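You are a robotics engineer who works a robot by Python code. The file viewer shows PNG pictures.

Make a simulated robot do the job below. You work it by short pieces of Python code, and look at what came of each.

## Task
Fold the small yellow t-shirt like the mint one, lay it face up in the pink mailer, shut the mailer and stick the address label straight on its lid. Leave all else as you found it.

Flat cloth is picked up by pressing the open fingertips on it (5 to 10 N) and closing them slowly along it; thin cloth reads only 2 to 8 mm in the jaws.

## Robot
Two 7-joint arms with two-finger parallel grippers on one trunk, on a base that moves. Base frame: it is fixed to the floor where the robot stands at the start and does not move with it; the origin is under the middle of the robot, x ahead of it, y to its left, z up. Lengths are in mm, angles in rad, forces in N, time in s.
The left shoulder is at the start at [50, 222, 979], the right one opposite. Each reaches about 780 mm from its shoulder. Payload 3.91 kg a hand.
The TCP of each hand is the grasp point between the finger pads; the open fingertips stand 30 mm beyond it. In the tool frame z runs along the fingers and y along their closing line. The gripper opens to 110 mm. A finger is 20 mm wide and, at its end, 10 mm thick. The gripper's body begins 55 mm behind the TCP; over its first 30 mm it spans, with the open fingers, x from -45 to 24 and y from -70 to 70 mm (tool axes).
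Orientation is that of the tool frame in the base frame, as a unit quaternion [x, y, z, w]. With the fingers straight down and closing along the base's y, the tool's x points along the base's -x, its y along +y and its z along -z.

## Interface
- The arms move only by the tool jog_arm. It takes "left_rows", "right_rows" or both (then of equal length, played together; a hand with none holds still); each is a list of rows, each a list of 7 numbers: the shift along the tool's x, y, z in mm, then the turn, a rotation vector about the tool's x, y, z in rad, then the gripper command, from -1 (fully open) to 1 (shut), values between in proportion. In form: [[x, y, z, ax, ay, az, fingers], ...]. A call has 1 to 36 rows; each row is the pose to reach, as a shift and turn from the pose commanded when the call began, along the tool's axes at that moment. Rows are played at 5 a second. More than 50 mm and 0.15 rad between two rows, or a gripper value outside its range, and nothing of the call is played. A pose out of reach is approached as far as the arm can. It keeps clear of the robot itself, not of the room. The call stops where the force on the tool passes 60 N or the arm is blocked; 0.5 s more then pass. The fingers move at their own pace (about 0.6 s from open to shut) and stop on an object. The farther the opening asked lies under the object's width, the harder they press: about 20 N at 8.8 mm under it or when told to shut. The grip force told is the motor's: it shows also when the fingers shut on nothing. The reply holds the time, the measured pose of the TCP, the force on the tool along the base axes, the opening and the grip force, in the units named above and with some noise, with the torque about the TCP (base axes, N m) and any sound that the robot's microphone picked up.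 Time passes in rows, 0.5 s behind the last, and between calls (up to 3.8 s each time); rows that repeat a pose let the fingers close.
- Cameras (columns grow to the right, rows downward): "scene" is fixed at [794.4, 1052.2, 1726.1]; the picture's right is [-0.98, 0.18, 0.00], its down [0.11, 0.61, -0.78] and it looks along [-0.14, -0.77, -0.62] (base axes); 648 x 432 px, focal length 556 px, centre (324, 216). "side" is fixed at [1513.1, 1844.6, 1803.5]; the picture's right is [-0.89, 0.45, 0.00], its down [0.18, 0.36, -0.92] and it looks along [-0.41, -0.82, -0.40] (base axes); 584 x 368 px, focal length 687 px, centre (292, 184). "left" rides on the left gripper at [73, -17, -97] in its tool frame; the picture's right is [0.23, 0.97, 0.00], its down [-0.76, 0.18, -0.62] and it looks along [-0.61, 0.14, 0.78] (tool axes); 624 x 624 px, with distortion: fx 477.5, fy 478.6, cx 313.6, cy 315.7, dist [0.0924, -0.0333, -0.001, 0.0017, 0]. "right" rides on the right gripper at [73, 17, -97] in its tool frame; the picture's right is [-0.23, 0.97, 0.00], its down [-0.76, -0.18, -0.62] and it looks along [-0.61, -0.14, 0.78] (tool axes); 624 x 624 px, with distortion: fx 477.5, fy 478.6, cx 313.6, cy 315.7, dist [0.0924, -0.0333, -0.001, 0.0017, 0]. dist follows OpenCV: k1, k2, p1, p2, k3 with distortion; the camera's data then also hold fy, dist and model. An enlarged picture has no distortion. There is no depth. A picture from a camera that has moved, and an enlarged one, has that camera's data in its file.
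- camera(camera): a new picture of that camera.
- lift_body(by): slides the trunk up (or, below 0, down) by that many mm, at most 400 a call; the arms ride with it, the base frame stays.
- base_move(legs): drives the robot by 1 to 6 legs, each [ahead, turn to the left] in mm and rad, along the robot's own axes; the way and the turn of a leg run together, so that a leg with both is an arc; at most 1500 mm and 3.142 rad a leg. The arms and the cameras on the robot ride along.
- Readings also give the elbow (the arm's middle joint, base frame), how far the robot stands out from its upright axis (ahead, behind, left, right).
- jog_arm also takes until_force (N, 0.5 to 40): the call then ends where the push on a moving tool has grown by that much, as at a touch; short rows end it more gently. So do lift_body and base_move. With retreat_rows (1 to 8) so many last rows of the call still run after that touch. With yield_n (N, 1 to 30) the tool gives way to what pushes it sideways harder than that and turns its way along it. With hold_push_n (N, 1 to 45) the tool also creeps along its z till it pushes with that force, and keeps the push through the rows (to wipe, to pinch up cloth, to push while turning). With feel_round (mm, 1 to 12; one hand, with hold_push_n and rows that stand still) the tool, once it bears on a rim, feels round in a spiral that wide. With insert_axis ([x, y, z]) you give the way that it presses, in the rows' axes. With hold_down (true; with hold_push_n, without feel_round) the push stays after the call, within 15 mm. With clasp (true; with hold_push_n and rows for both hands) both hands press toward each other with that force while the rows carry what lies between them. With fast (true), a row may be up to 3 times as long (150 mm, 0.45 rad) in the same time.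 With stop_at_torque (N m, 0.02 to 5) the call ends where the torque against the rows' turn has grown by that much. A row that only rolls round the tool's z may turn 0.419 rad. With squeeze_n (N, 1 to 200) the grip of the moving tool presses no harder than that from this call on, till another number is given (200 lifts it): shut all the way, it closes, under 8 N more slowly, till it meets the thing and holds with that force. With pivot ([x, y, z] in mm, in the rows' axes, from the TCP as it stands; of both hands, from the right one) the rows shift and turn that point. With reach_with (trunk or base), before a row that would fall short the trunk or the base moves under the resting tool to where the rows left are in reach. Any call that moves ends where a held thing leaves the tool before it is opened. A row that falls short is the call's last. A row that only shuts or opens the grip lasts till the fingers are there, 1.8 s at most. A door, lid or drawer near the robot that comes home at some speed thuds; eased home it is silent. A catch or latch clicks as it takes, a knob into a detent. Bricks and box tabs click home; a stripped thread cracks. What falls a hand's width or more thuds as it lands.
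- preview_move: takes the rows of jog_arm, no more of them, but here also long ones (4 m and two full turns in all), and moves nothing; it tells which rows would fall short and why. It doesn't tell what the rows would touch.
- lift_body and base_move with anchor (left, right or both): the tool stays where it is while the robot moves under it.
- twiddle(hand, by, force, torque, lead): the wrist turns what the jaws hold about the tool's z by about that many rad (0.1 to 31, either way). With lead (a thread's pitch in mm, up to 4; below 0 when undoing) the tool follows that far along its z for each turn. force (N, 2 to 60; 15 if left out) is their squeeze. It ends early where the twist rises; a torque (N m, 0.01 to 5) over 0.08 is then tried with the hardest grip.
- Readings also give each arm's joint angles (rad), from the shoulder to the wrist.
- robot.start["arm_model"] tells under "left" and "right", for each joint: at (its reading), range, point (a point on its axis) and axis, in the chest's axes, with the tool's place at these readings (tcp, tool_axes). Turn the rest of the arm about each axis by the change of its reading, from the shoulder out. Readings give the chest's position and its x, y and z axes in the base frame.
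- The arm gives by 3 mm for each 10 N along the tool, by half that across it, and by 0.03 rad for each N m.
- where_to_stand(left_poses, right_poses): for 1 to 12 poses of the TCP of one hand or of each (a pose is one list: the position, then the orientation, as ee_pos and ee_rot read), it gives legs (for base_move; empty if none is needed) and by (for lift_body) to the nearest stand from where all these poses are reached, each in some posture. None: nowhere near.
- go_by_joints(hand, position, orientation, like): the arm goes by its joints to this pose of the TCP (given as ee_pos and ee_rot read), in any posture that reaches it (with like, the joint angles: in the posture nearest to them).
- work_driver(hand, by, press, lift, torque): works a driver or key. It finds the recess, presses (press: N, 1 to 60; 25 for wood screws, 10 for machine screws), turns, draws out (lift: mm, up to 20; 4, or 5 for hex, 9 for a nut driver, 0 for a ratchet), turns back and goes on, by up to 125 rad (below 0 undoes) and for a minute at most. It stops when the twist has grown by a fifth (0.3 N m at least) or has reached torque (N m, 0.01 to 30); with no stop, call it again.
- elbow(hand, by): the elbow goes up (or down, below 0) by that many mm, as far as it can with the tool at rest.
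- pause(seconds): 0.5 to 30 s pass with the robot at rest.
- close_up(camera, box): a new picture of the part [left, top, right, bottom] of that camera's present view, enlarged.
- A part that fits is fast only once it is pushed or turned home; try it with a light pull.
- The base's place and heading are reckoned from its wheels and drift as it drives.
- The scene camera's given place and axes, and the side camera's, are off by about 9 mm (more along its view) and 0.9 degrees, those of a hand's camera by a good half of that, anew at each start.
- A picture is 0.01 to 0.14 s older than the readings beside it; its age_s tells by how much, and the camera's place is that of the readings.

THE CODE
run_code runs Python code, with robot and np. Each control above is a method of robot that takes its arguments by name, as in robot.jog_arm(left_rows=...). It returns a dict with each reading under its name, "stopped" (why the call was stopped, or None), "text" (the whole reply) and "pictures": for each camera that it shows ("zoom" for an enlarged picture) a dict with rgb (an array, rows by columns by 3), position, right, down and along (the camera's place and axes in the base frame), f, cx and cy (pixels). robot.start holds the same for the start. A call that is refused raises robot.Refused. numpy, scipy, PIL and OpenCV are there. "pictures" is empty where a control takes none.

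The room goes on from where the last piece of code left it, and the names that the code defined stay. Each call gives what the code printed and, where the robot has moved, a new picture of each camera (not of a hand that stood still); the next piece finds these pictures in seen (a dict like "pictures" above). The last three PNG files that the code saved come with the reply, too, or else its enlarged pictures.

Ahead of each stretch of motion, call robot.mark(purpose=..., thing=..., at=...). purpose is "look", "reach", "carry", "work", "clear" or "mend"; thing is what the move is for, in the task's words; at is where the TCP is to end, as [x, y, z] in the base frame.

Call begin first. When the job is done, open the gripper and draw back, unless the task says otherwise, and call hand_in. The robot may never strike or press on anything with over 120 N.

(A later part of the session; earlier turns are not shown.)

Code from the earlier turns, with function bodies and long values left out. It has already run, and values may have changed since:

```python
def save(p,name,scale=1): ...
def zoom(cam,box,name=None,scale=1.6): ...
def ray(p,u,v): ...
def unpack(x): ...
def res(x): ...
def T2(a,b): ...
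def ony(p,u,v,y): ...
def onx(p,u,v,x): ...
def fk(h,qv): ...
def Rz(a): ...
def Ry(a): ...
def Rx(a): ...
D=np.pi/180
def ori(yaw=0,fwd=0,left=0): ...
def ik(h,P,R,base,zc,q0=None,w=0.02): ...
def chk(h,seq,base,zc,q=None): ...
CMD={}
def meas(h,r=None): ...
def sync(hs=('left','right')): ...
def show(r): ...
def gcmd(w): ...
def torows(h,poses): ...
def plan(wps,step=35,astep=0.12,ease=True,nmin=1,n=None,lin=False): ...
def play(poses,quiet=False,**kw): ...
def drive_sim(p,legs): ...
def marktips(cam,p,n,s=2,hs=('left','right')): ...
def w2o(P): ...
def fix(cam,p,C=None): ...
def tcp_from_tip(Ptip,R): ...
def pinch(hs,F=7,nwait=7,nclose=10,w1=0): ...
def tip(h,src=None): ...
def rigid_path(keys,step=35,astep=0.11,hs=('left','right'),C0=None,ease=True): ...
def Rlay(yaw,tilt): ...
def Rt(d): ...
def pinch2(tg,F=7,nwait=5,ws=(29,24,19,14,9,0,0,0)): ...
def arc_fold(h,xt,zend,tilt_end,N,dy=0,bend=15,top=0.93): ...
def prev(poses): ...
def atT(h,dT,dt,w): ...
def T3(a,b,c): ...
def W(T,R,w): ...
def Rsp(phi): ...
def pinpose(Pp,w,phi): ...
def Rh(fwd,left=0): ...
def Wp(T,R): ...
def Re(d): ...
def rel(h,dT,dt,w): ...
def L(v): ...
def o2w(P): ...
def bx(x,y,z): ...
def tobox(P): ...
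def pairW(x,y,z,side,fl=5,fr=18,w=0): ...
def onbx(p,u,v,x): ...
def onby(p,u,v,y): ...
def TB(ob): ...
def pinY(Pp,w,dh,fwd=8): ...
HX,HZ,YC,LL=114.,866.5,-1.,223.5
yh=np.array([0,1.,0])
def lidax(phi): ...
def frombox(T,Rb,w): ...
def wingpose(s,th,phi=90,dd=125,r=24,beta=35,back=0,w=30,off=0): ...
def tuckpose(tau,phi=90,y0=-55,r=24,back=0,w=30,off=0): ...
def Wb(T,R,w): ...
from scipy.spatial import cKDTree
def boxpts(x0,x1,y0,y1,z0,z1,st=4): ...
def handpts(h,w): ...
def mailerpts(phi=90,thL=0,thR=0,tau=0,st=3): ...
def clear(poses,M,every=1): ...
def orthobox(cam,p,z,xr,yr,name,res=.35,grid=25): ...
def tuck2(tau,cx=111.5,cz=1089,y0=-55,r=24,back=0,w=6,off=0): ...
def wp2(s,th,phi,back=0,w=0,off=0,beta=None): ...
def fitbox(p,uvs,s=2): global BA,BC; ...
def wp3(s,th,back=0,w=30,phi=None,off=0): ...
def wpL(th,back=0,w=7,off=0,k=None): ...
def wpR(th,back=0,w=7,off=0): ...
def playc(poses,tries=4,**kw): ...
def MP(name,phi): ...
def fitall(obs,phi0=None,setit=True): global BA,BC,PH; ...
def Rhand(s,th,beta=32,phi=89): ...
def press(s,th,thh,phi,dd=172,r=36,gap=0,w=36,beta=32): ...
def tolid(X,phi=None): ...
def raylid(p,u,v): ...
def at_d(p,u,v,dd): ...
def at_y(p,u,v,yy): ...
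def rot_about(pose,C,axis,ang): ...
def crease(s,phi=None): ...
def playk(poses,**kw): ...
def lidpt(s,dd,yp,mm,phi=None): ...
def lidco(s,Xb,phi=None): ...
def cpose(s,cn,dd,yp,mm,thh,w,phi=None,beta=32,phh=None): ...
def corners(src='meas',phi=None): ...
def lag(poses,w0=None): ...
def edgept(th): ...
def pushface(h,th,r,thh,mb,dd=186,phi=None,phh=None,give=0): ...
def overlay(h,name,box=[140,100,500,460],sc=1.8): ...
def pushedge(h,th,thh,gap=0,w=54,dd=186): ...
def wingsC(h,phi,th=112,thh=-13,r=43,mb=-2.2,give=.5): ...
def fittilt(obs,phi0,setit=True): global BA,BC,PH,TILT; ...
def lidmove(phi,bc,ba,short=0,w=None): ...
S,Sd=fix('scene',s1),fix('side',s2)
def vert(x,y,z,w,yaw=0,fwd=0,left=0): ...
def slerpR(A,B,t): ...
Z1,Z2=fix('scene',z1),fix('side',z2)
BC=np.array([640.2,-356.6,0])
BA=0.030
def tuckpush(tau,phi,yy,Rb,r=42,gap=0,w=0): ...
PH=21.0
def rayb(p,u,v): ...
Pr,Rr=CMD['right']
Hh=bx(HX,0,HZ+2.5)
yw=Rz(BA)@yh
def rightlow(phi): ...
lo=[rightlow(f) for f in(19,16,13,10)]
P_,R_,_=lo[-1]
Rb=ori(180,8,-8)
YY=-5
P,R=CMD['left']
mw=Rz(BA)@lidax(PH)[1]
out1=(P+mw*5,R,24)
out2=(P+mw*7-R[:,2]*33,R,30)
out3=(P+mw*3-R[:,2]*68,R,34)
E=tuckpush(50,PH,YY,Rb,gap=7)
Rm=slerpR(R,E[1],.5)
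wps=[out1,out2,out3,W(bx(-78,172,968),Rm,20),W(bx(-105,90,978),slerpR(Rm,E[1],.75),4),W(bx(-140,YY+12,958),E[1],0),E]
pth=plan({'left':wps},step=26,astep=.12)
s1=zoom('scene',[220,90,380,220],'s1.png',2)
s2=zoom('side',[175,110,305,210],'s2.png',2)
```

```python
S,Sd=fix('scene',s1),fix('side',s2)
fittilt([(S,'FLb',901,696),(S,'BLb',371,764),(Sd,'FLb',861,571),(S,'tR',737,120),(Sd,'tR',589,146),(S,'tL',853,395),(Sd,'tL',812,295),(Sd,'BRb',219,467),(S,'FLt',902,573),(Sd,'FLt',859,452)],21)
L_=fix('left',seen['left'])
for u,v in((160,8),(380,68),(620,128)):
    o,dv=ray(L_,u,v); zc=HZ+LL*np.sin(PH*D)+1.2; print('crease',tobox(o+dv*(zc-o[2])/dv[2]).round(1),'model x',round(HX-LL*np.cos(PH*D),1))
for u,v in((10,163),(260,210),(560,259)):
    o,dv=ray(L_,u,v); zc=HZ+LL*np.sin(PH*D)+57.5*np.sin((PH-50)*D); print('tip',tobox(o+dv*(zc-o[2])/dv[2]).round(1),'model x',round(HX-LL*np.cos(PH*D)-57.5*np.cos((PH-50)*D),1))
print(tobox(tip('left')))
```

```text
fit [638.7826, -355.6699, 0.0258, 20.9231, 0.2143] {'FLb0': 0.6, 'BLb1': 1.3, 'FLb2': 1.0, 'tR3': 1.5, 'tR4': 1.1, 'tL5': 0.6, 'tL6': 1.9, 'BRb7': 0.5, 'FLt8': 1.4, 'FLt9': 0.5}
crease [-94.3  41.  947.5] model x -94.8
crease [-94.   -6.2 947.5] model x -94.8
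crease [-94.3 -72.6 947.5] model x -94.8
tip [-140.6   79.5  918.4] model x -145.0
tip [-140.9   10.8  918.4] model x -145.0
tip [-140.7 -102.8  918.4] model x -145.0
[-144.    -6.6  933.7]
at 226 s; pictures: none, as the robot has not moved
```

```python
Pr,Rr=CMD['right']; Hh=bx(HX,0,HZ); yw=Rz(BA)@yh; PHr=PH
def rightlow(phi,w=4.5):
    P_,R_,_=rot_about((Pr,Rr,4.5),Hh,yw,(phi-PHr)*D); return (P_,R_,w)
seq=[(50,21,3),(53,20.9,0),(60,20.6,0),(68,20.1,0),(76,19.5,0),(84,18.9,0),(92,18.2,0),(99,17.6,0),(103,17.2,0),(105,17,0)]
pt_={'left':[tuckpush(t,f,YY,Rb,r=41,gap=g) for t,f,g in seq],'right':[rightlow(f) for t,f,g in seq]}
clear({'left':pt_['left']},lambda i:mailerpts(seq[i][1],90,172,seq[i][0]))
robot.mark(purpose='work',thing='tuck in the flap of the mailer lid',at=[float(v) for v in pt_['left'][-1][0]])
if prev(pt_): r=playk(pt_)
s1=zoom('scene',[270,110,370,210],'s1.png',2)
s2=zoom('side',[225,125,305,195],'s2.png',2)
```

```text
left {('fing', 'tuck'): (1.7, 9), ('fing', 'lid'): (8.8, 9), ('fing', 'walls'): (23.9, 9), ('body', 'lid'): (37.9, 9), ('body', 'tuck'): (37.2, 9)}
rows 10 every row is in reach
t 228.6 stopped: None
left [ 522.2 -359.8  920.2] F [-3.9 -0.3  2. ] w 0.0 gf 16.1 q [1.64, 0.21, -1.82, 2.08, -1.81, 1.25, 1.94]
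right [ 578.1 -477.9  916.9] F [ 0.8 -0.4 -2.2] w 7.8 gf 8.8 q [-0.25, 0.97, -0.27, 2.11, 2.25, -0.46, -2.85]
  | left joints allow a turn about the tool's z of: [4.887, -1.047]
  | right joints allow a turn about the tool's z of: [6.283, -0.349]
  | robot x, y, heading: [213.5, -326.7, 0.009]
  | chest position: [213.1, -328.6, 1160.2]
at 229 s; pictures: scene, right, left, side, s1.png, s2.png
```

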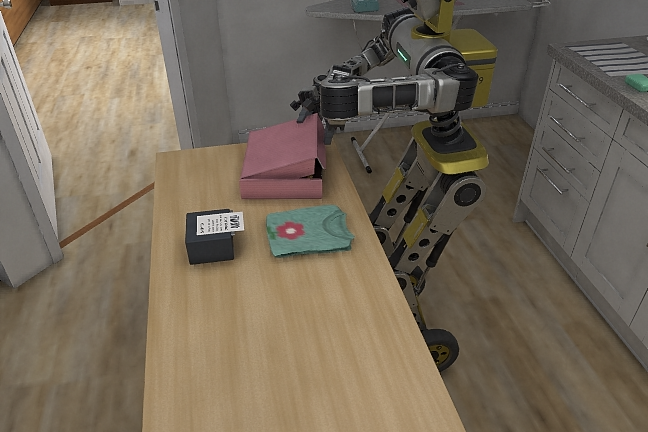

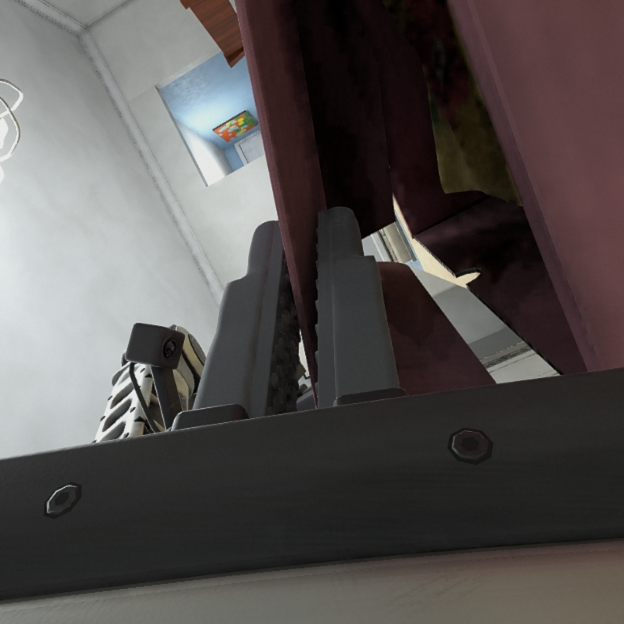

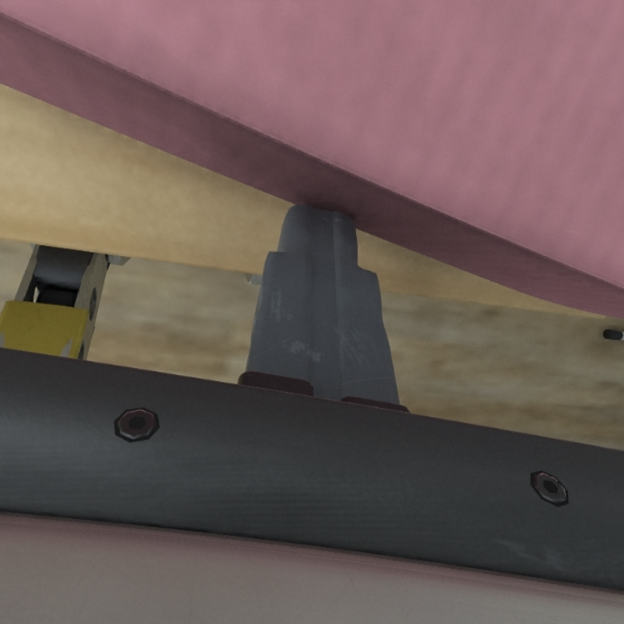

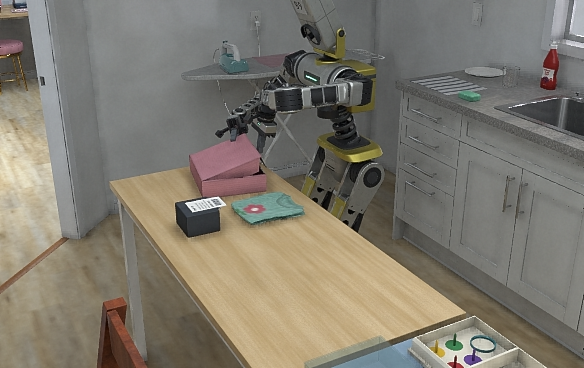

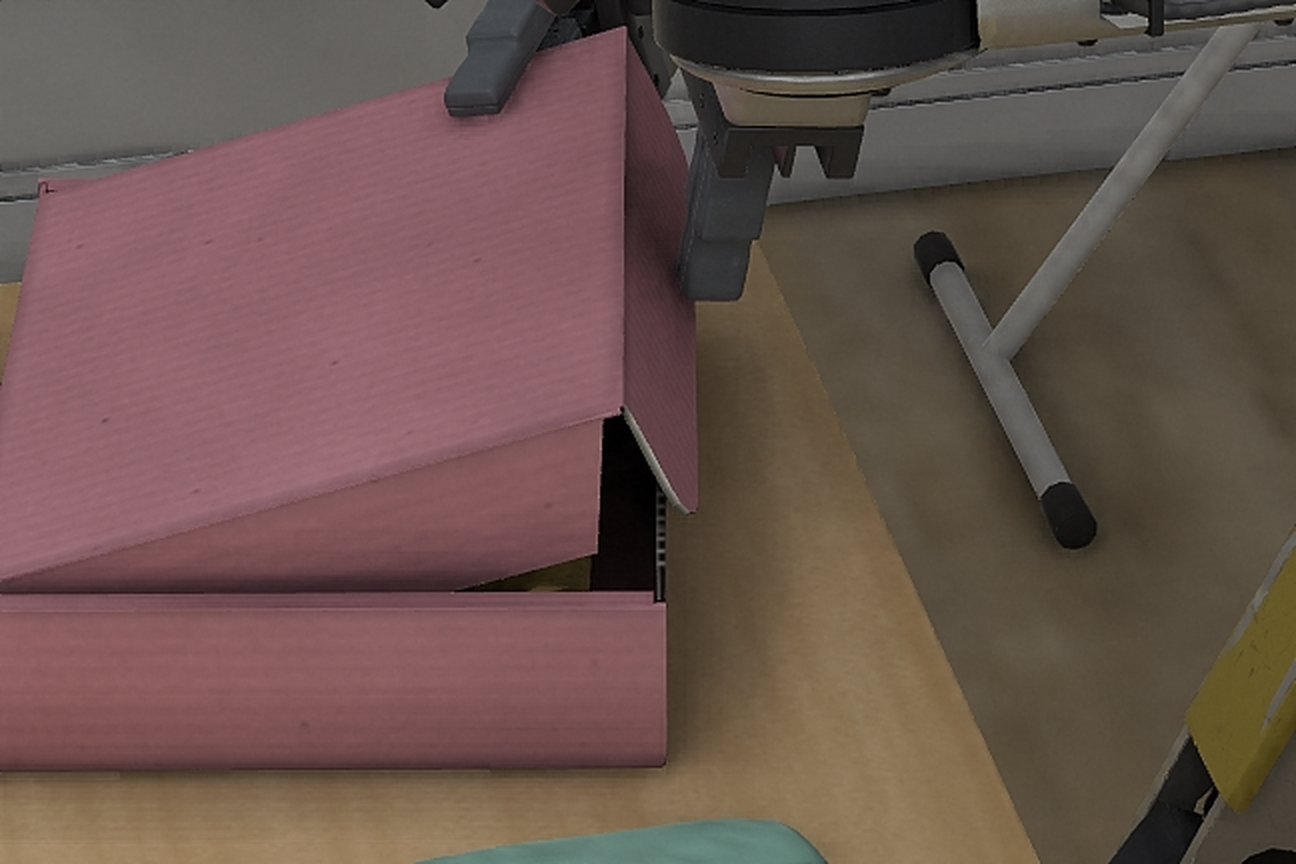

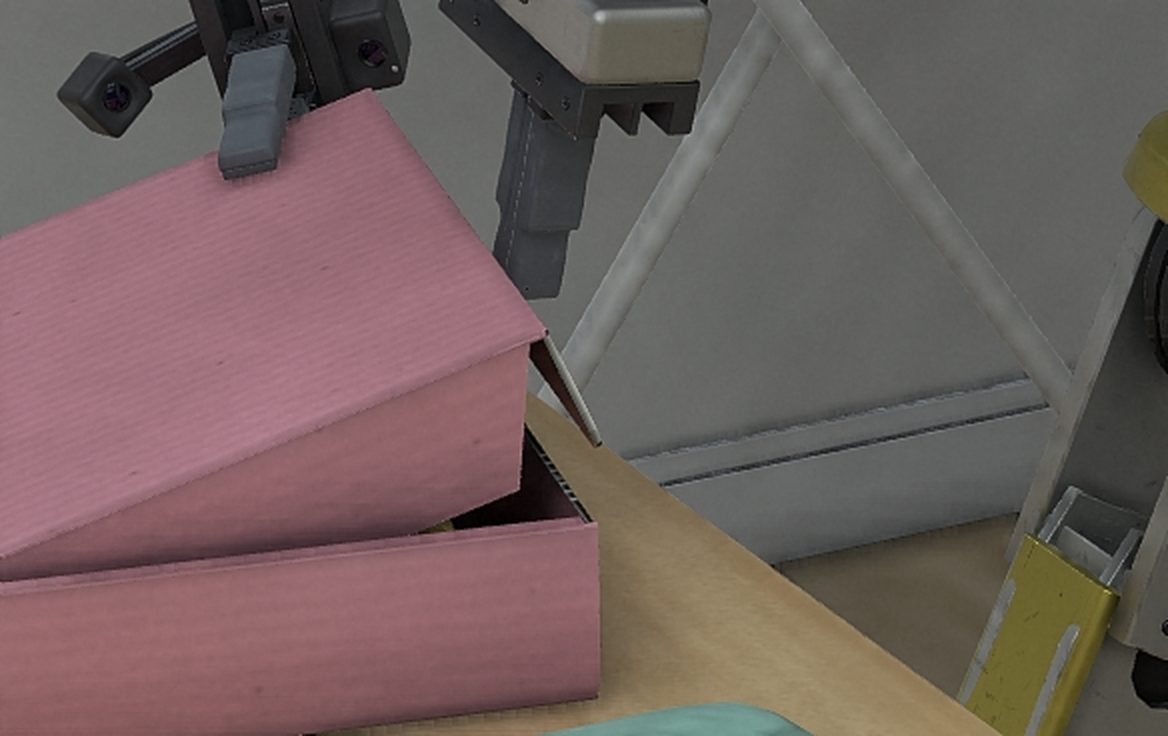

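```python
BCo,BAo=BC.copy(),BA
S,Sd=fix('scene',s1),fix('side',s2)
s3=zoom('scene',[220,90,380,220],'s3.png',2); S3=fix('scene',s3)
BA=BA-0.19
fittilt([(S,'FLb',665,766),(Sd,'FLb',598,696),(S,'tR',626,27),(Sd,'tR',371,89),(S,'tL',623,408),(Sd,'tL',547,332),(S,'FLt',665,603),(Sd,'FLt',597,523)],17)
A=Rz(BA)@Rz(-BAo); piv=np.linalg.solve(np.eye(2)-A[:2,:2],(BC-A@BCo)[:2]); print('pivot',tobox(np.r_[piv,0]))
X,e=TB([(S,690/2,513/2),(Sd,599/2,445/2)]); H=np.array([HX,0,HZ])+lidax(PH)[0]*LL; print('tuck corner',X,e,np.degrees(np.arctan2((X-H)@lidax(PH)[1],(X-H)@lidax(PH)[0])),np.hypot(*(X-H)[[0,2]]))
cm=corners(); print('left tip',tobox(tip('left')))
```

```text
fit [658.4029, -367.6356, -0.1769, 16.9879, 1.2908] {'FLb0': 0.6, 'FLb1': 0.6, 'tR2': 2.0, 'tR3': 1.2, 'tL4': 1.4, 'tL5': 1.5, 'FLt6': 1.2, 'FLt7': 0.7}
pivot [ -51.7 -101.2    0. ]
tuck corner [-124.1  112.9  882.3] [0.1, 0.1] 80.79133616924686 55.16181195534299
meas left {'O': [249.8, -148.3, 52.4], 'I': [249.8, -148.3, 52.4]}
meas right {'O': [179.9, -42.4, 0.4], 'I': [179.7, -41.9, 8.1]}
left tip [-130.7  -19.2  890.9]
at 229 s; pictures: s3.png
```

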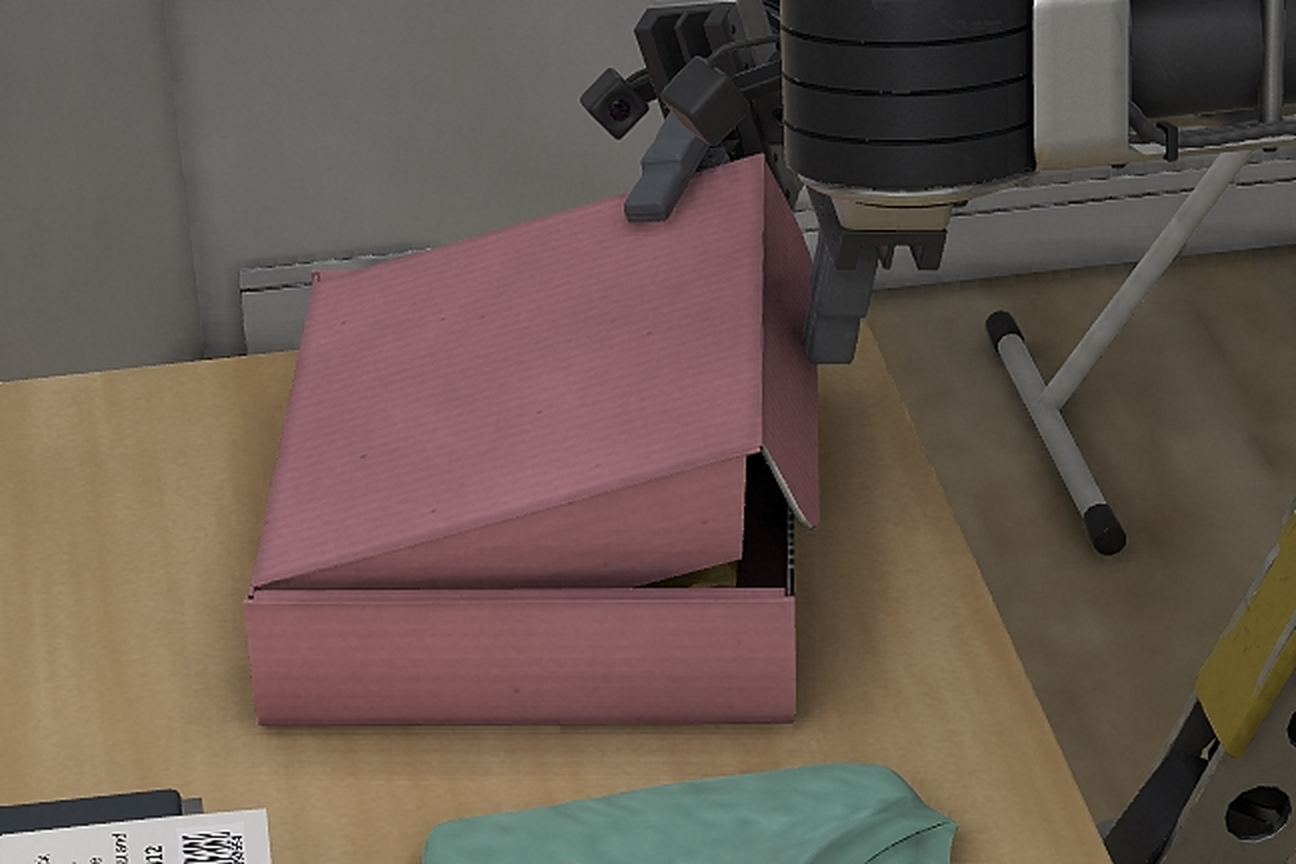

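```python
fittilt([(S,'FLb',665,766),(Sd,'FLb',598,696),(S,'tR',626,27),(Sd,'tR',371,89),(S,'tL',623,408),(Sd,'tL',547,332),(S,'FLt',665,603),(Sd,'FLt',597,523),(S3,'BLb',259,724),(S3,'FLb',794,721)],17)
def gap2(a,b):
    X=[P+np.vstack(handpts(h,w))@R.T for (P,R,w),h in zip((a,b),('left','right'))]; return round(float(cKDTree(X[0]).query(X[1])[0].min()),1)
Pr,Rr=CMD['right']; Hh=bx(HX,0,HZ); yw=Rz(BA)@yh; PHr=PH
for yaw,fwd,lean,yy in ((180,8,-15,-98),(180,8,-25,-98),(188,8,-20,-98),(188,10,-30,-98)):
    Rb2=ori(yaw,fwd,lean)
    wps=[tuckpush(74,PH,-25,Rz(BAo-BA)@Rb,r=41),tuckpush(70,PH,-60,slerpR(Rz(BAo-BA)@Rb,Rb2,.6),r=41),tuckpush(72,PH,yy,Rb2,r=41)]
    pth=plan({'left':wps},step=18,astep=.1)
    seq=[(80,PH),(90,PH),(100,PH),(104,PH),(103,14),(101,12),(99,10)]
    L=[tuckpush(t,f,yy,Rb2,r=min(41,41-(14-f)*2.4)) for t,f in seq]; Rr_=[rightlow(f) for t,f in seq]
    n=len(pth['left']); print(yaw,fwd,lean,yy,[gap2(a,b) for a,b in zip(L[::2],Rr_[::2])],end=' ')
    ok=prev({'left':pth['left']+L,'right':[rightlow(PH)]*n+Rr_})
    clear({'left':L},lambda i:mailerpts(seq[i][1],90,172,seq[i][0]))
```

```text
fit [657.4612, -367.2336, -0.1783, 17.0263, 0.5954] {'FLb0': 0.2, 'FLb1': 0.7, 'tR2': 2.3, 'tR3': 1.2, 'tL4': 1.6, 'tL5': 1.9, 'FLt6': 1.3, 'FLt7': 0.8, 'BLb8': 1.7, 'FLb9': 0.7}
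180 8 -15 -98 [46.9, 36.0, 33.3, 33.5] rows 12 every row is in reach
left {('fing', 'lid'): (6.8, 6), ('fing', 'tuck'): (1.7, 4), ('fing', 'wingR'): (21.5, 4), ('fing', 'walls'): (8.2, 6), ('body', 'lid'): (29.7, 4), ('body', 'tuck'): (29.1, 4)}
180 8 -25 -98 [48.2, 35.8, 33.5, 34.5] rows 13 every row is in reach
left {('fing', 'lid'): (6.8, 6), ('fing', 'tuck'): (2.0, 5), ('fing', 'wingR'): (22.3, 6), ('fing', 'walls'): (8.1, 6), ('body', 'lid'): (16.5, 4), ('body', 'tuck'): (16.0, 4)}
188 8 -20 -98 [45.9, 38.0, 36.1, 35.5] rows 12 every row is in reach
left {('fing', 'lid'): (6.3, 6), ('fing', 'tuck'): (1.6, 5), ('fing', 'wingR'): (22.7, 5), ('fing', 'walls'): (2.2, 6), ('body', 'lid'): (18.6, 4), ('body', 'tuck'): (17.4, 4)}
188 10 -30 -98 [46.4, 38.4, 36.7, 35.9] rows 13 every row is in reach
left {('fing', 'lid'): (7.8, 6), ('fing', 'tuck'): (1.6, 1), ('fing', 'wingR'): (25.1, 5), ('fing', 'walls'): (1.2, 6), ('body', 'lid'): (13.1, 4), ('body', 'tuck'): (11.7, 4)}
at 229 s; pictures: scene, side
```

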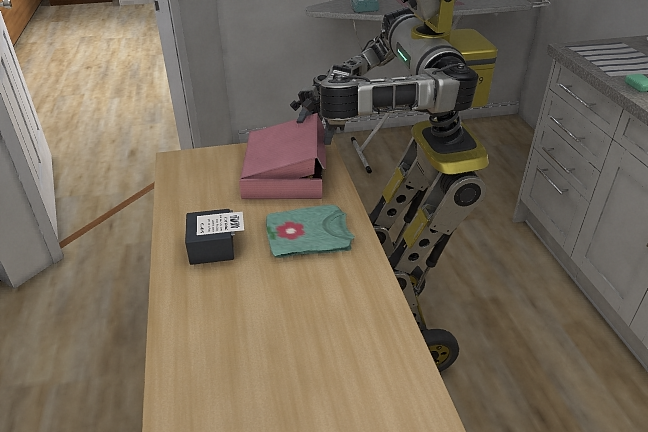

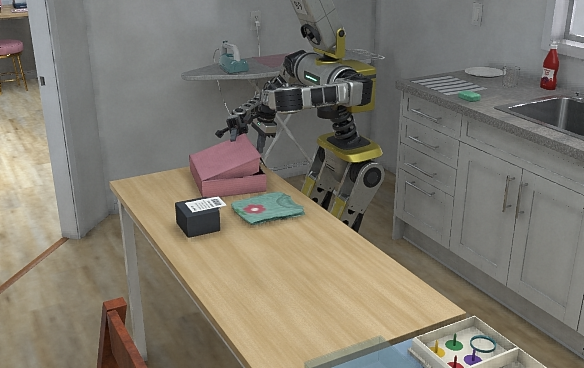

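```python
Rb2=ori(180,8,-15); YY=-99; Rb1=Rz(-BA)@CMD['left'][1]
wps=[tuckpush(70,PH,-24,Rb1,r=42),tuckpush(62,PH,-55,slerpR(Rb1,Rb2,.55),r=40),tuckpush(63,PH,-90,Rb2,r=39),tuckpush(70,PH,YY,Rb2,r=39),tuckpush(82,PH,YY,Rb2,r=39),tuckpush(94,PH,YY,Rb2,r=39),tuckpush(105,PH,YY,Rb2,r=39)]
pth=plan({'left':wps},step=11,astep=.1)
robot.mark(purpose='mend',thing='tuck flap of the mailer lid',at=[float(v) for v in wps[-1][0]])
if prev(pth): r=playk(pth)
s1=zoom('scene',[220,90,380,220],'s1.png',2)
s2=zoom('side',[175,110,305,210],'s2.png',2)
```

```text
rows 12 every row is in reach
t 231.5 stopped: None
left [ 524.4 -437.3  922.8] F [-4.2  1.9  1.2] w 0.0 gf 16.1 q [1.57, 0.06, -1.77, 1.88, -1.8, 1.13, 1.71]
right [ 579.  -478.2  916.7] F [ 5.7  0.9 -0.7] w 7.8 gf 8.4 q [-0.25, 0.96, -0.28, 2.1, 2.24, -0.47, -2.87]
  | left joints allow a turn about the tool's z of: [4.712, -1.92]
  | robot x, y, heading: [213.5, -326.7, 0.009]
  | chest position: [213.0, -328.4, 1164.1]
at 232 s; pictures: scene, left, side, s1.png, s2.png
```

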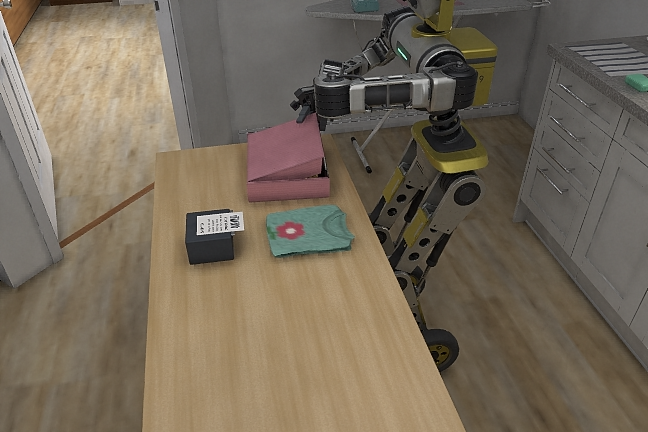

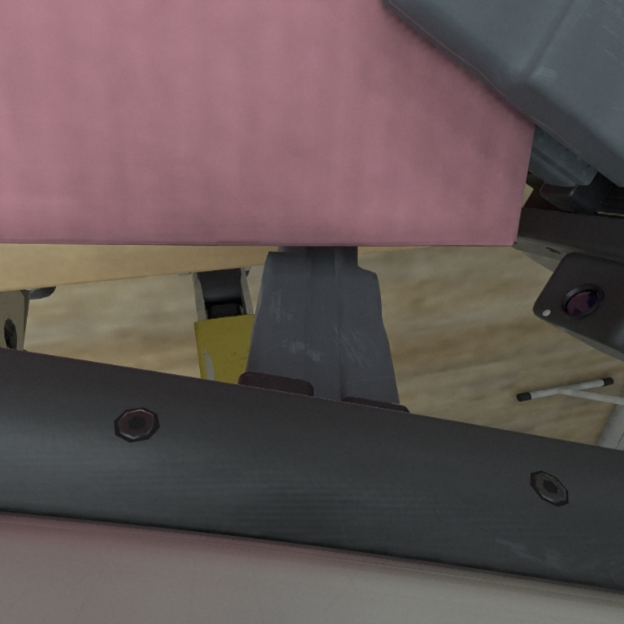

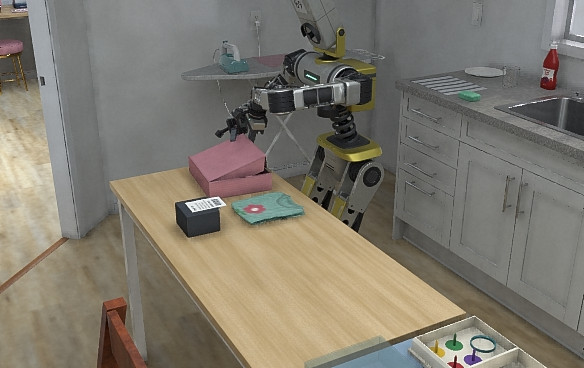

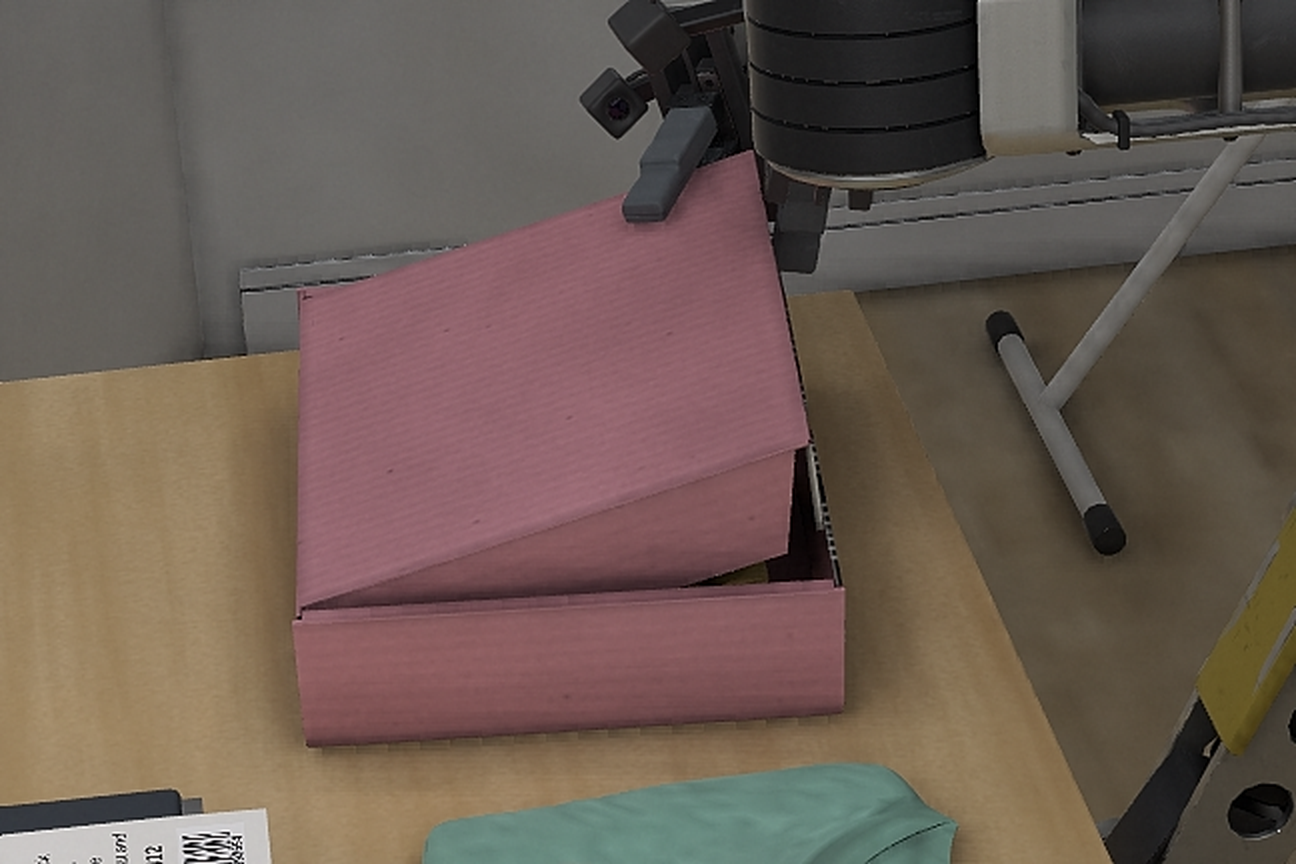

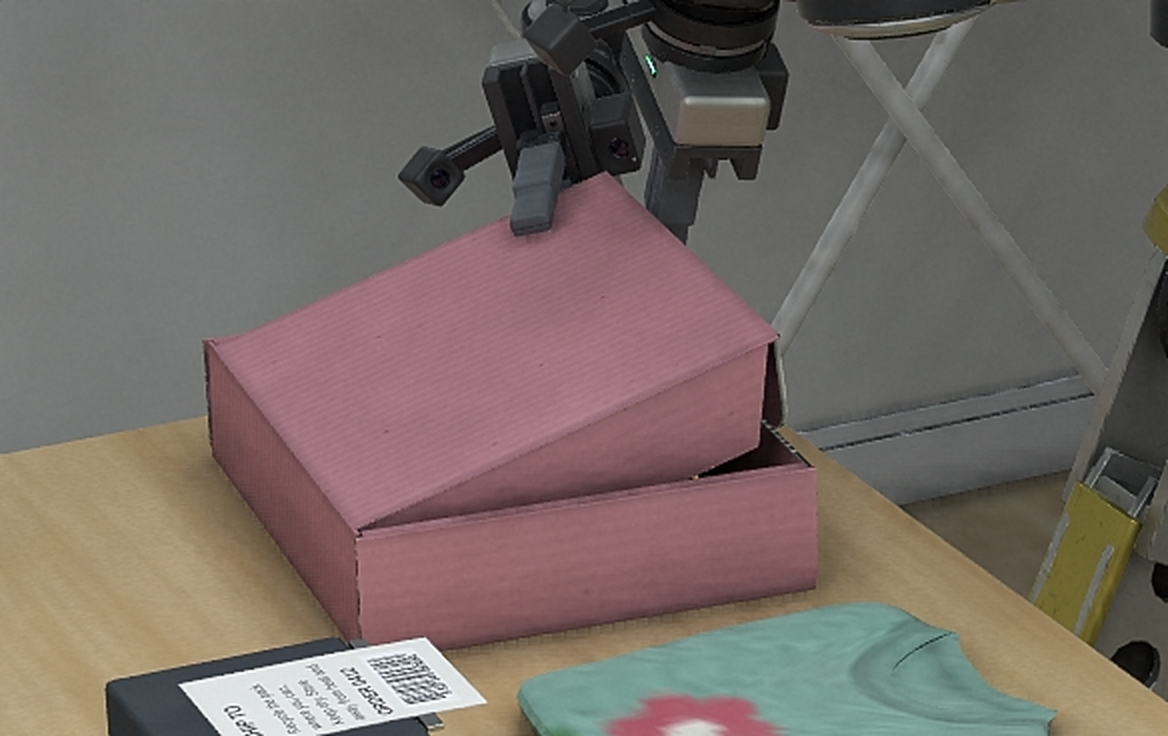

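```python
S,Sd=fix('scene',s1),fix('side',s2)
BA=BA+0.1
fittilt([(S,'FLb',843,711),(Sd,'FLb',815,588),(S,'tR',751,151),(Sd,'tR',604,171),(S,'tL',806,440),(Sd,'tL',777,336),(S,'FLt',843,588),(Sd,'FLt',815,467),(S,'BLb',307,747),(Sd,'BRb',213,458)],17)
for nm,a,b in(('FLb',(843,711),(815,588)),('FLt',(843,588),(815,467)),('BLt',(293,623),(356,539)),('BRt',(299,291),(204,341)),('tL',(806,440),(777,336)),('tR',(751,151),(604,171)),('tuck corner',(820,528),(783,425))):
    print(nm,TB([(S,a[0]/2,a[1]/2),(Sd,b[0]/2,b[1]/2)]))
cm=corners(); print('left tip',tobox(tip('left')),tobox(meas('left')[0]+meas('left')[1]@[0,0,30]))
z1=zoom('scene',[300,125,345,190],'z1.png',2)
pr=robot.camera(camera='right')['pictures']['right']; save(pr,'r.png',1.6)
```

```text
fit [650.8496, -360.6501, -0.0789, 17.003, 0.0354] {'FLb0': 0.8, 'FLb1': 0.9, 'tR2': 2.2, 'tR3': 1.8, 'tL4': 1.4, 'tL5': 2.2, 'FLt6': 0.9, 'FLt7': 0.5, 'BLb8': 0.5, 'BRb9': 1.2}
FLb (array([-115. ,  136.6,  799.6]), [0.0, 0.0])
FLt (array([-114.7,  139.8,  865.2]), [0.2, 0.2])
BLt (array([115.3, 140.1, 865.6]), [0.2, 0.2])
BRt (array([ 114.4, -144.6,  863.4]), [0.5, 0.5])
tL (array([-100.7,  127.6,  931.2]), [0.4, 0.4])
tR (array([-101.5, -132.3,  930.9]), [0.5, 0.5])
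tuck corner (array([-107.9,  113.9,  878.8]), [0.5, 0.5])
meas left {'O': [237.9, -220.7, 45.2], 'I': [237.9, -220.7, 45.2]}
meas right {'O': [179.4, -41.9, 0.5], 'I': [179.2, -41.6, 8.3]}
left tip [-114.6  -93.4  894.3] [-116.8  -94.6  894.1]
at 232 s; pictures: z1.png, r.png
```

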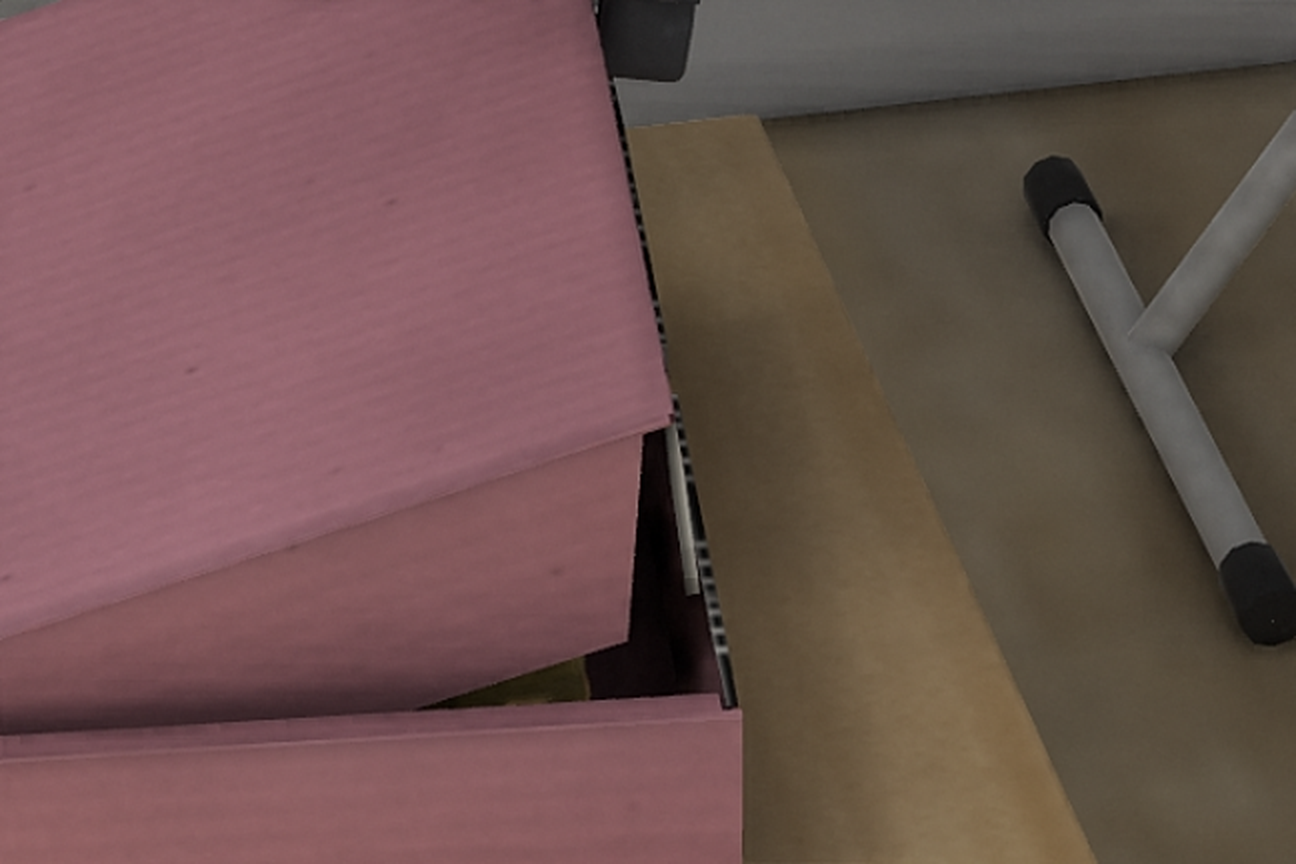

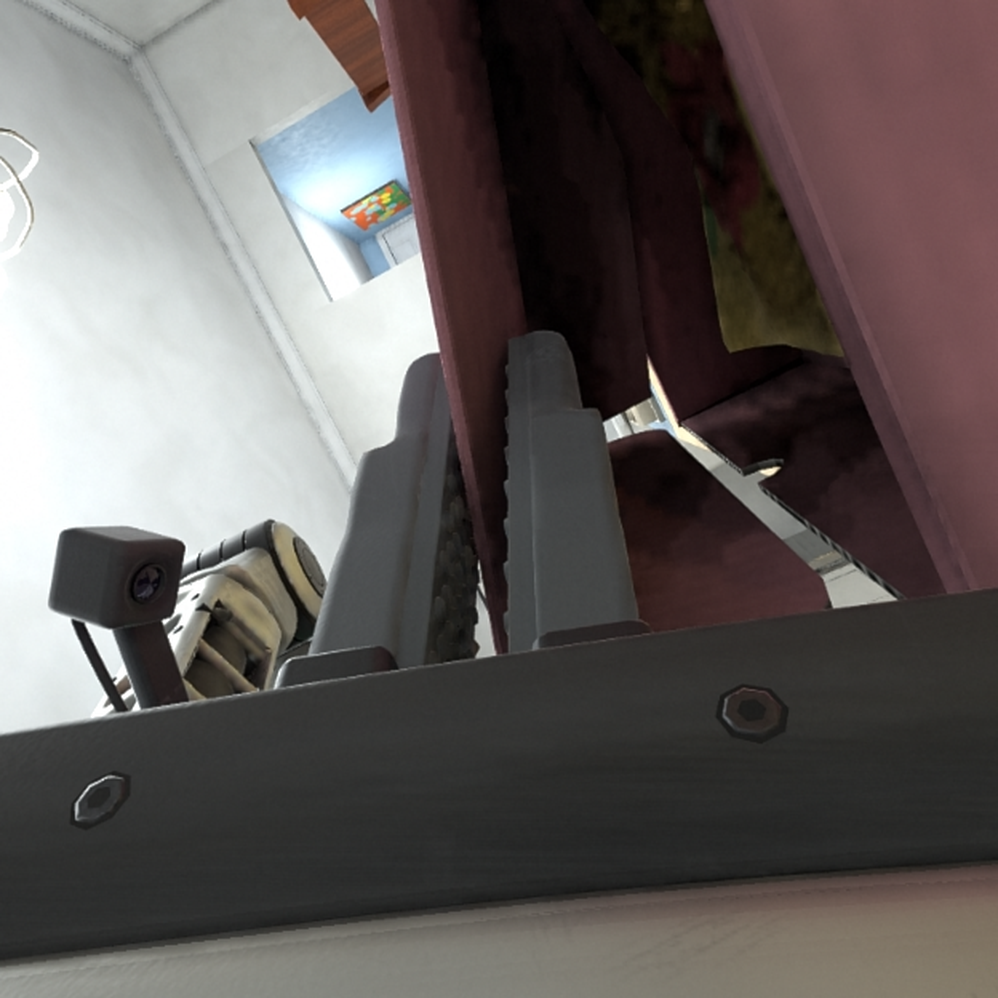

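```python
Pr,Rr=CMD['right']; Hh=bx(HX,0,HZ); yw=Rz(BA)@yh; PHr=PH; xw=Rz(BA)@[1,0,0]
Pl,Rl=CMD['left']
fs=[16.6,15.8,14.8,13.6,12.4,11.2,10.3,10]
L=[]
for i,f in enumerate(fs):
    dz=max(-20,LL*(np.sin(f*D)-np.sin(PH*D))); L.append((Pl+xw*(1.8 if f>12 else 0.5)+[0,0,dz],Rl,0))
pz={'left':L,'right':[rightlow(f) for f in fs]}
clear({'left':L[-1:],'right':pz['right'][-1:]},mailerpts(10,90,172,100))
robot.mark(purpose='work',thing='tuck in the flap of the mailer lid',at=[float(v) for v in L[-1][0]])
if prev(pz): r=playk(pz)
s1=zoom('scene',[220,90,380,220],'s1.png',2)
s2=zoom('side',[175,110,305,210],'s2.png',2)
```

```text
left {('fing', 'lid'): (1.3, 0), ('fing', 'tuck'): (0.3, 0), ('fing', 'wingR'): (19.9, 0), ('fing', 'walls'): (6.3, 0), ('body', 'lid'): (36.6, 0), ('body', 'tuck'): (36.1, 0)}
right {('fing', 'lid'): (0.1, 0), ('fing', 'tuck'): (19.6, 0), ('fing', 'wingR'): (0.1, 0), ('fing', 'walls'): (12.2, 0), ('body', 'lid'): (31.7, 0), ('body', 'tuck'): (35.6, 0), ('body', 'wingR'): (35.6, 0), ('body', 'walls'): (20.5, 0), ('body', 'table'): (37.6, 0)}
rows 8 every row is in reach
t 233.4 stopped: None
left [ 523.9 -437.4  900.6] F [-4.4 -0.5 -0.9] w 0.0 gf 15.9 q [1.54, 0.05, -1.81, 1.86, -1.84, 1.1, 1.72]
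right [ 574.4 -477.8  897.6] F [ 6.7 -1.3  2.9] w 8.1 gf 8.6 q [-0.34, 0.66, -0.09, 2.04, 2.03, -0.7, -2.93]
  | left joints allow a turn about the tool's z of: [4.712, -1.92]
  | right joints allow a turn about the tool's z of: [6.283, -0.175]
  | robot x, y, heading: [213.5, -326.7, 0.009]
  | chest position: [213.1, -328.4, 1163.8]
at 233 s; pictures: scene, right, left, side, s1.png, s2.png
```

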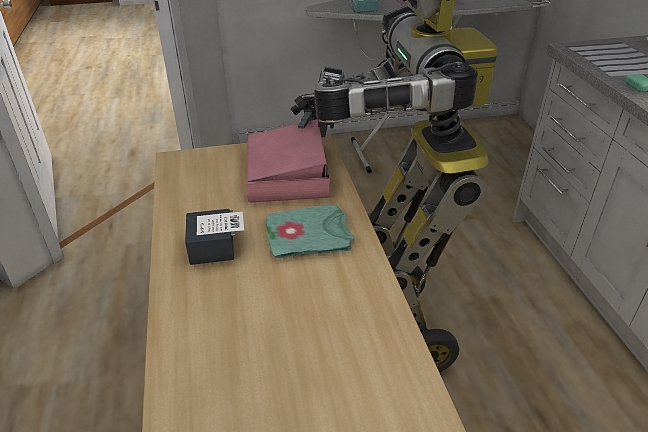

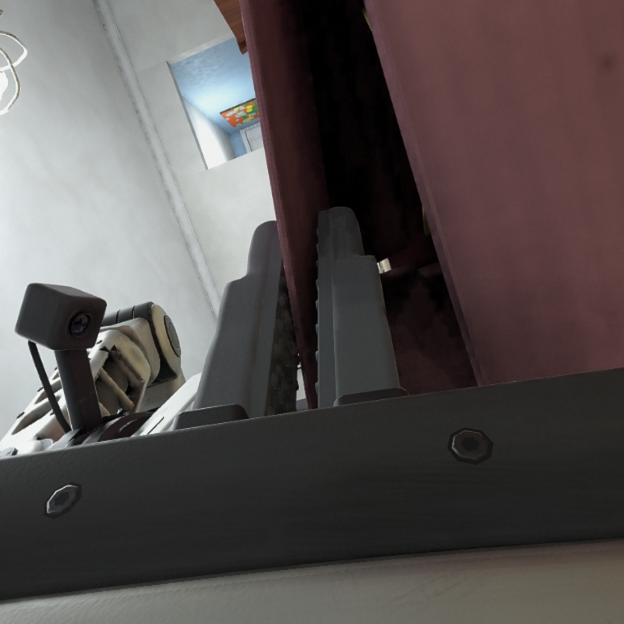

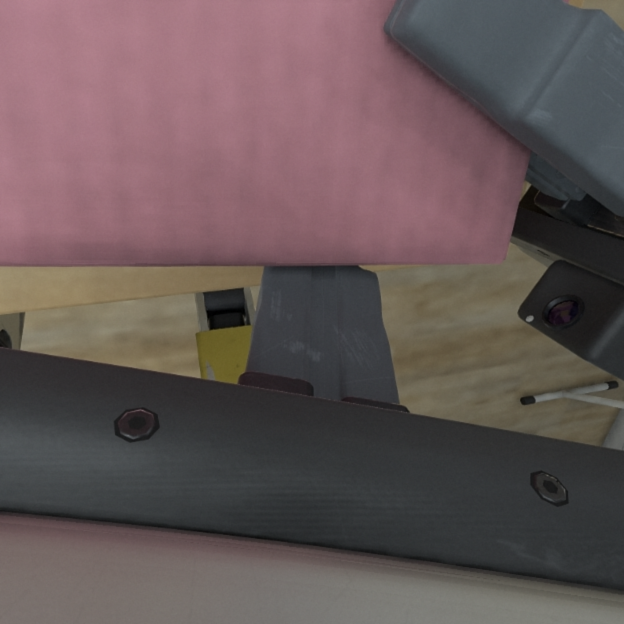

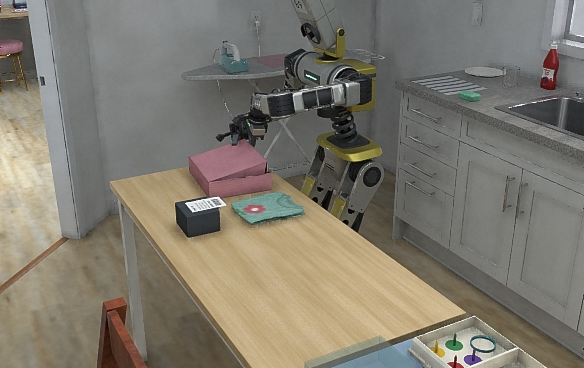

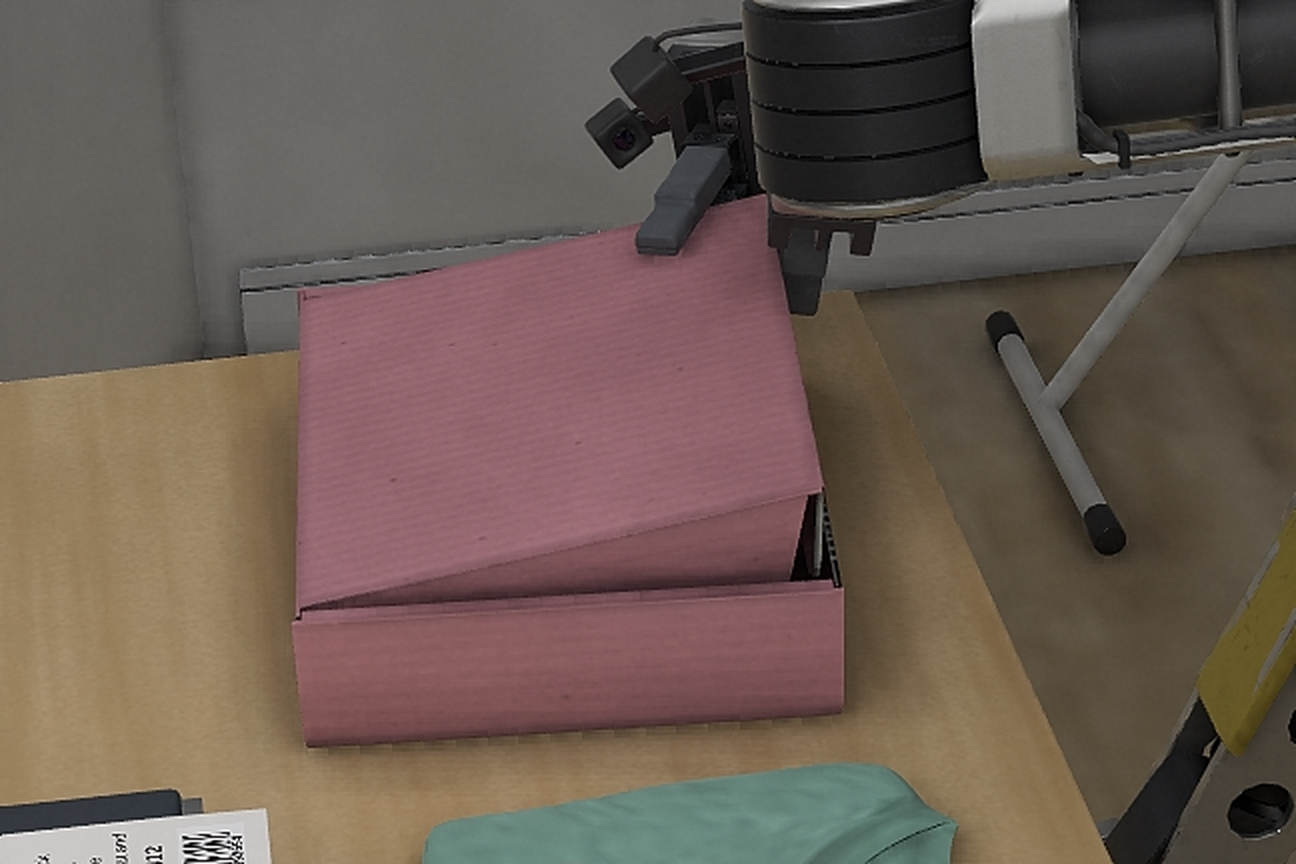

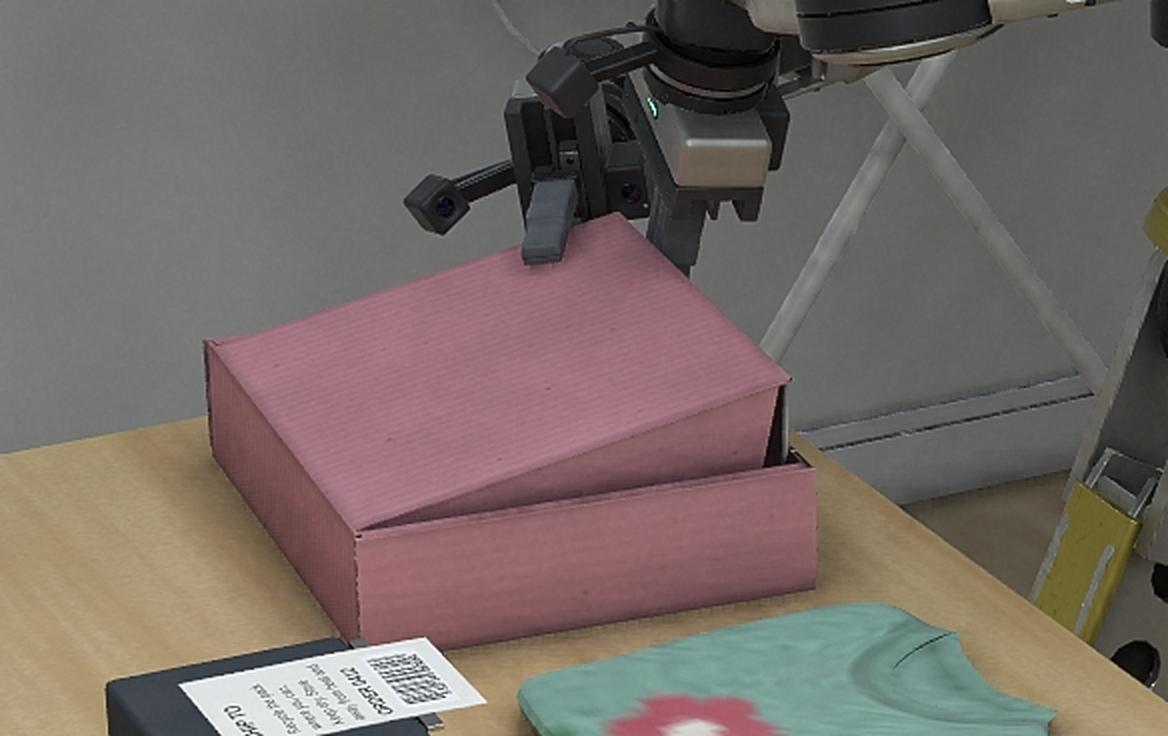

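```python
PH=10.4
Pl,Rl=CMD['left']; Rv=ori(180,0,-4); zl=HZ+1.6+(HX+97)*np.tan(PH*D)
T0=tobox(tip('left'))
wps=[W(bx(T0[0]-7,T0[1]+4,T0[2]+12),Rl,0),Wb((-120,-65,922),slerpR(Rz(-BA)@Rl,Rv,.5),0),Wb((-95,-12,922),Rv,0),Wb((-87,5,zl+1.2),Rv,0)]
pth=plan({'left':wps},step=18,astep=.1)
clear(pth,mailerpts(PH,90,172,97))
robot.mark(purpose='reach',thing='front edge of the mailer lid',at=[float(v) for v in wps[-1][0]])
if prev(pth): r=playk(pth)
P,R=CMD['right']; mw=Rz(BA)@lidax(PH)[1]
wr=[(P+mw*1.5,R,15),(P+mw*2-R[:,2]*25,R,16),(P+mw*1-R[:,2]*55,R,16),(P-R[:,2]*85+[0,0,10],R,22)]
pr_=plan({'right':wr},step=16); pr_['right']=[(P,R,15)]+pr_['right']
prev(pr_); clear(pr_,mailerpts(PH,90,172,97))
s2=zoom('side',[175,110,305,210],'s2.png',2)
```

```text
left {('fing', 'lid'): (2.6, 8), ('fing', 'tuck'): (1.5, 0), ('fing', 'wingR'): (24.2, 0), ('fing', 'walls'): (13.1, 0)}
rows 9 every row is in reach
t 235.6 stopped: None
left [ 564.6 -346.3  938. ] F [-0.8 -1.4  1.7] w 0.0 gf 15.3 q [1.63, 0.25, -1.75, 1.86, -1.56, 1.32, 1.51]
right [ 571.8 -477.1  895.3] F [-0.8  1.2  0.8] w 7.8 gf 8.5 q [-0.35, 0.66, -0.09, 2.03, 2.03, -0.7, -2.94]
  | left joints allow a turn about the tool's z of: [4.363, -1.396]
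  | robot x, y, heading: [213.5, -326.7, 0.009]
  | chest position: [212.9, -328.4, 1163.9]
rows 8 every row is in reach
right {('fing', 'lid'): (1.4, 1), ('fing', 'tuck'): (20.0, 2), ('fing', 'wingR'): (1.8, 3), ('fing', 'walls'): (5.6, 2), ('body', 'lid'): (31.6, 0), ('body', 'tuck'): (35.5, 0), ('body', 'wingR'): (35.5, 0), ('body', 'walls'): (20.5, 0), ('body', 'table'): (36.2, 1)}
at 236 s; pictures: scene, left, side, s2.png
```

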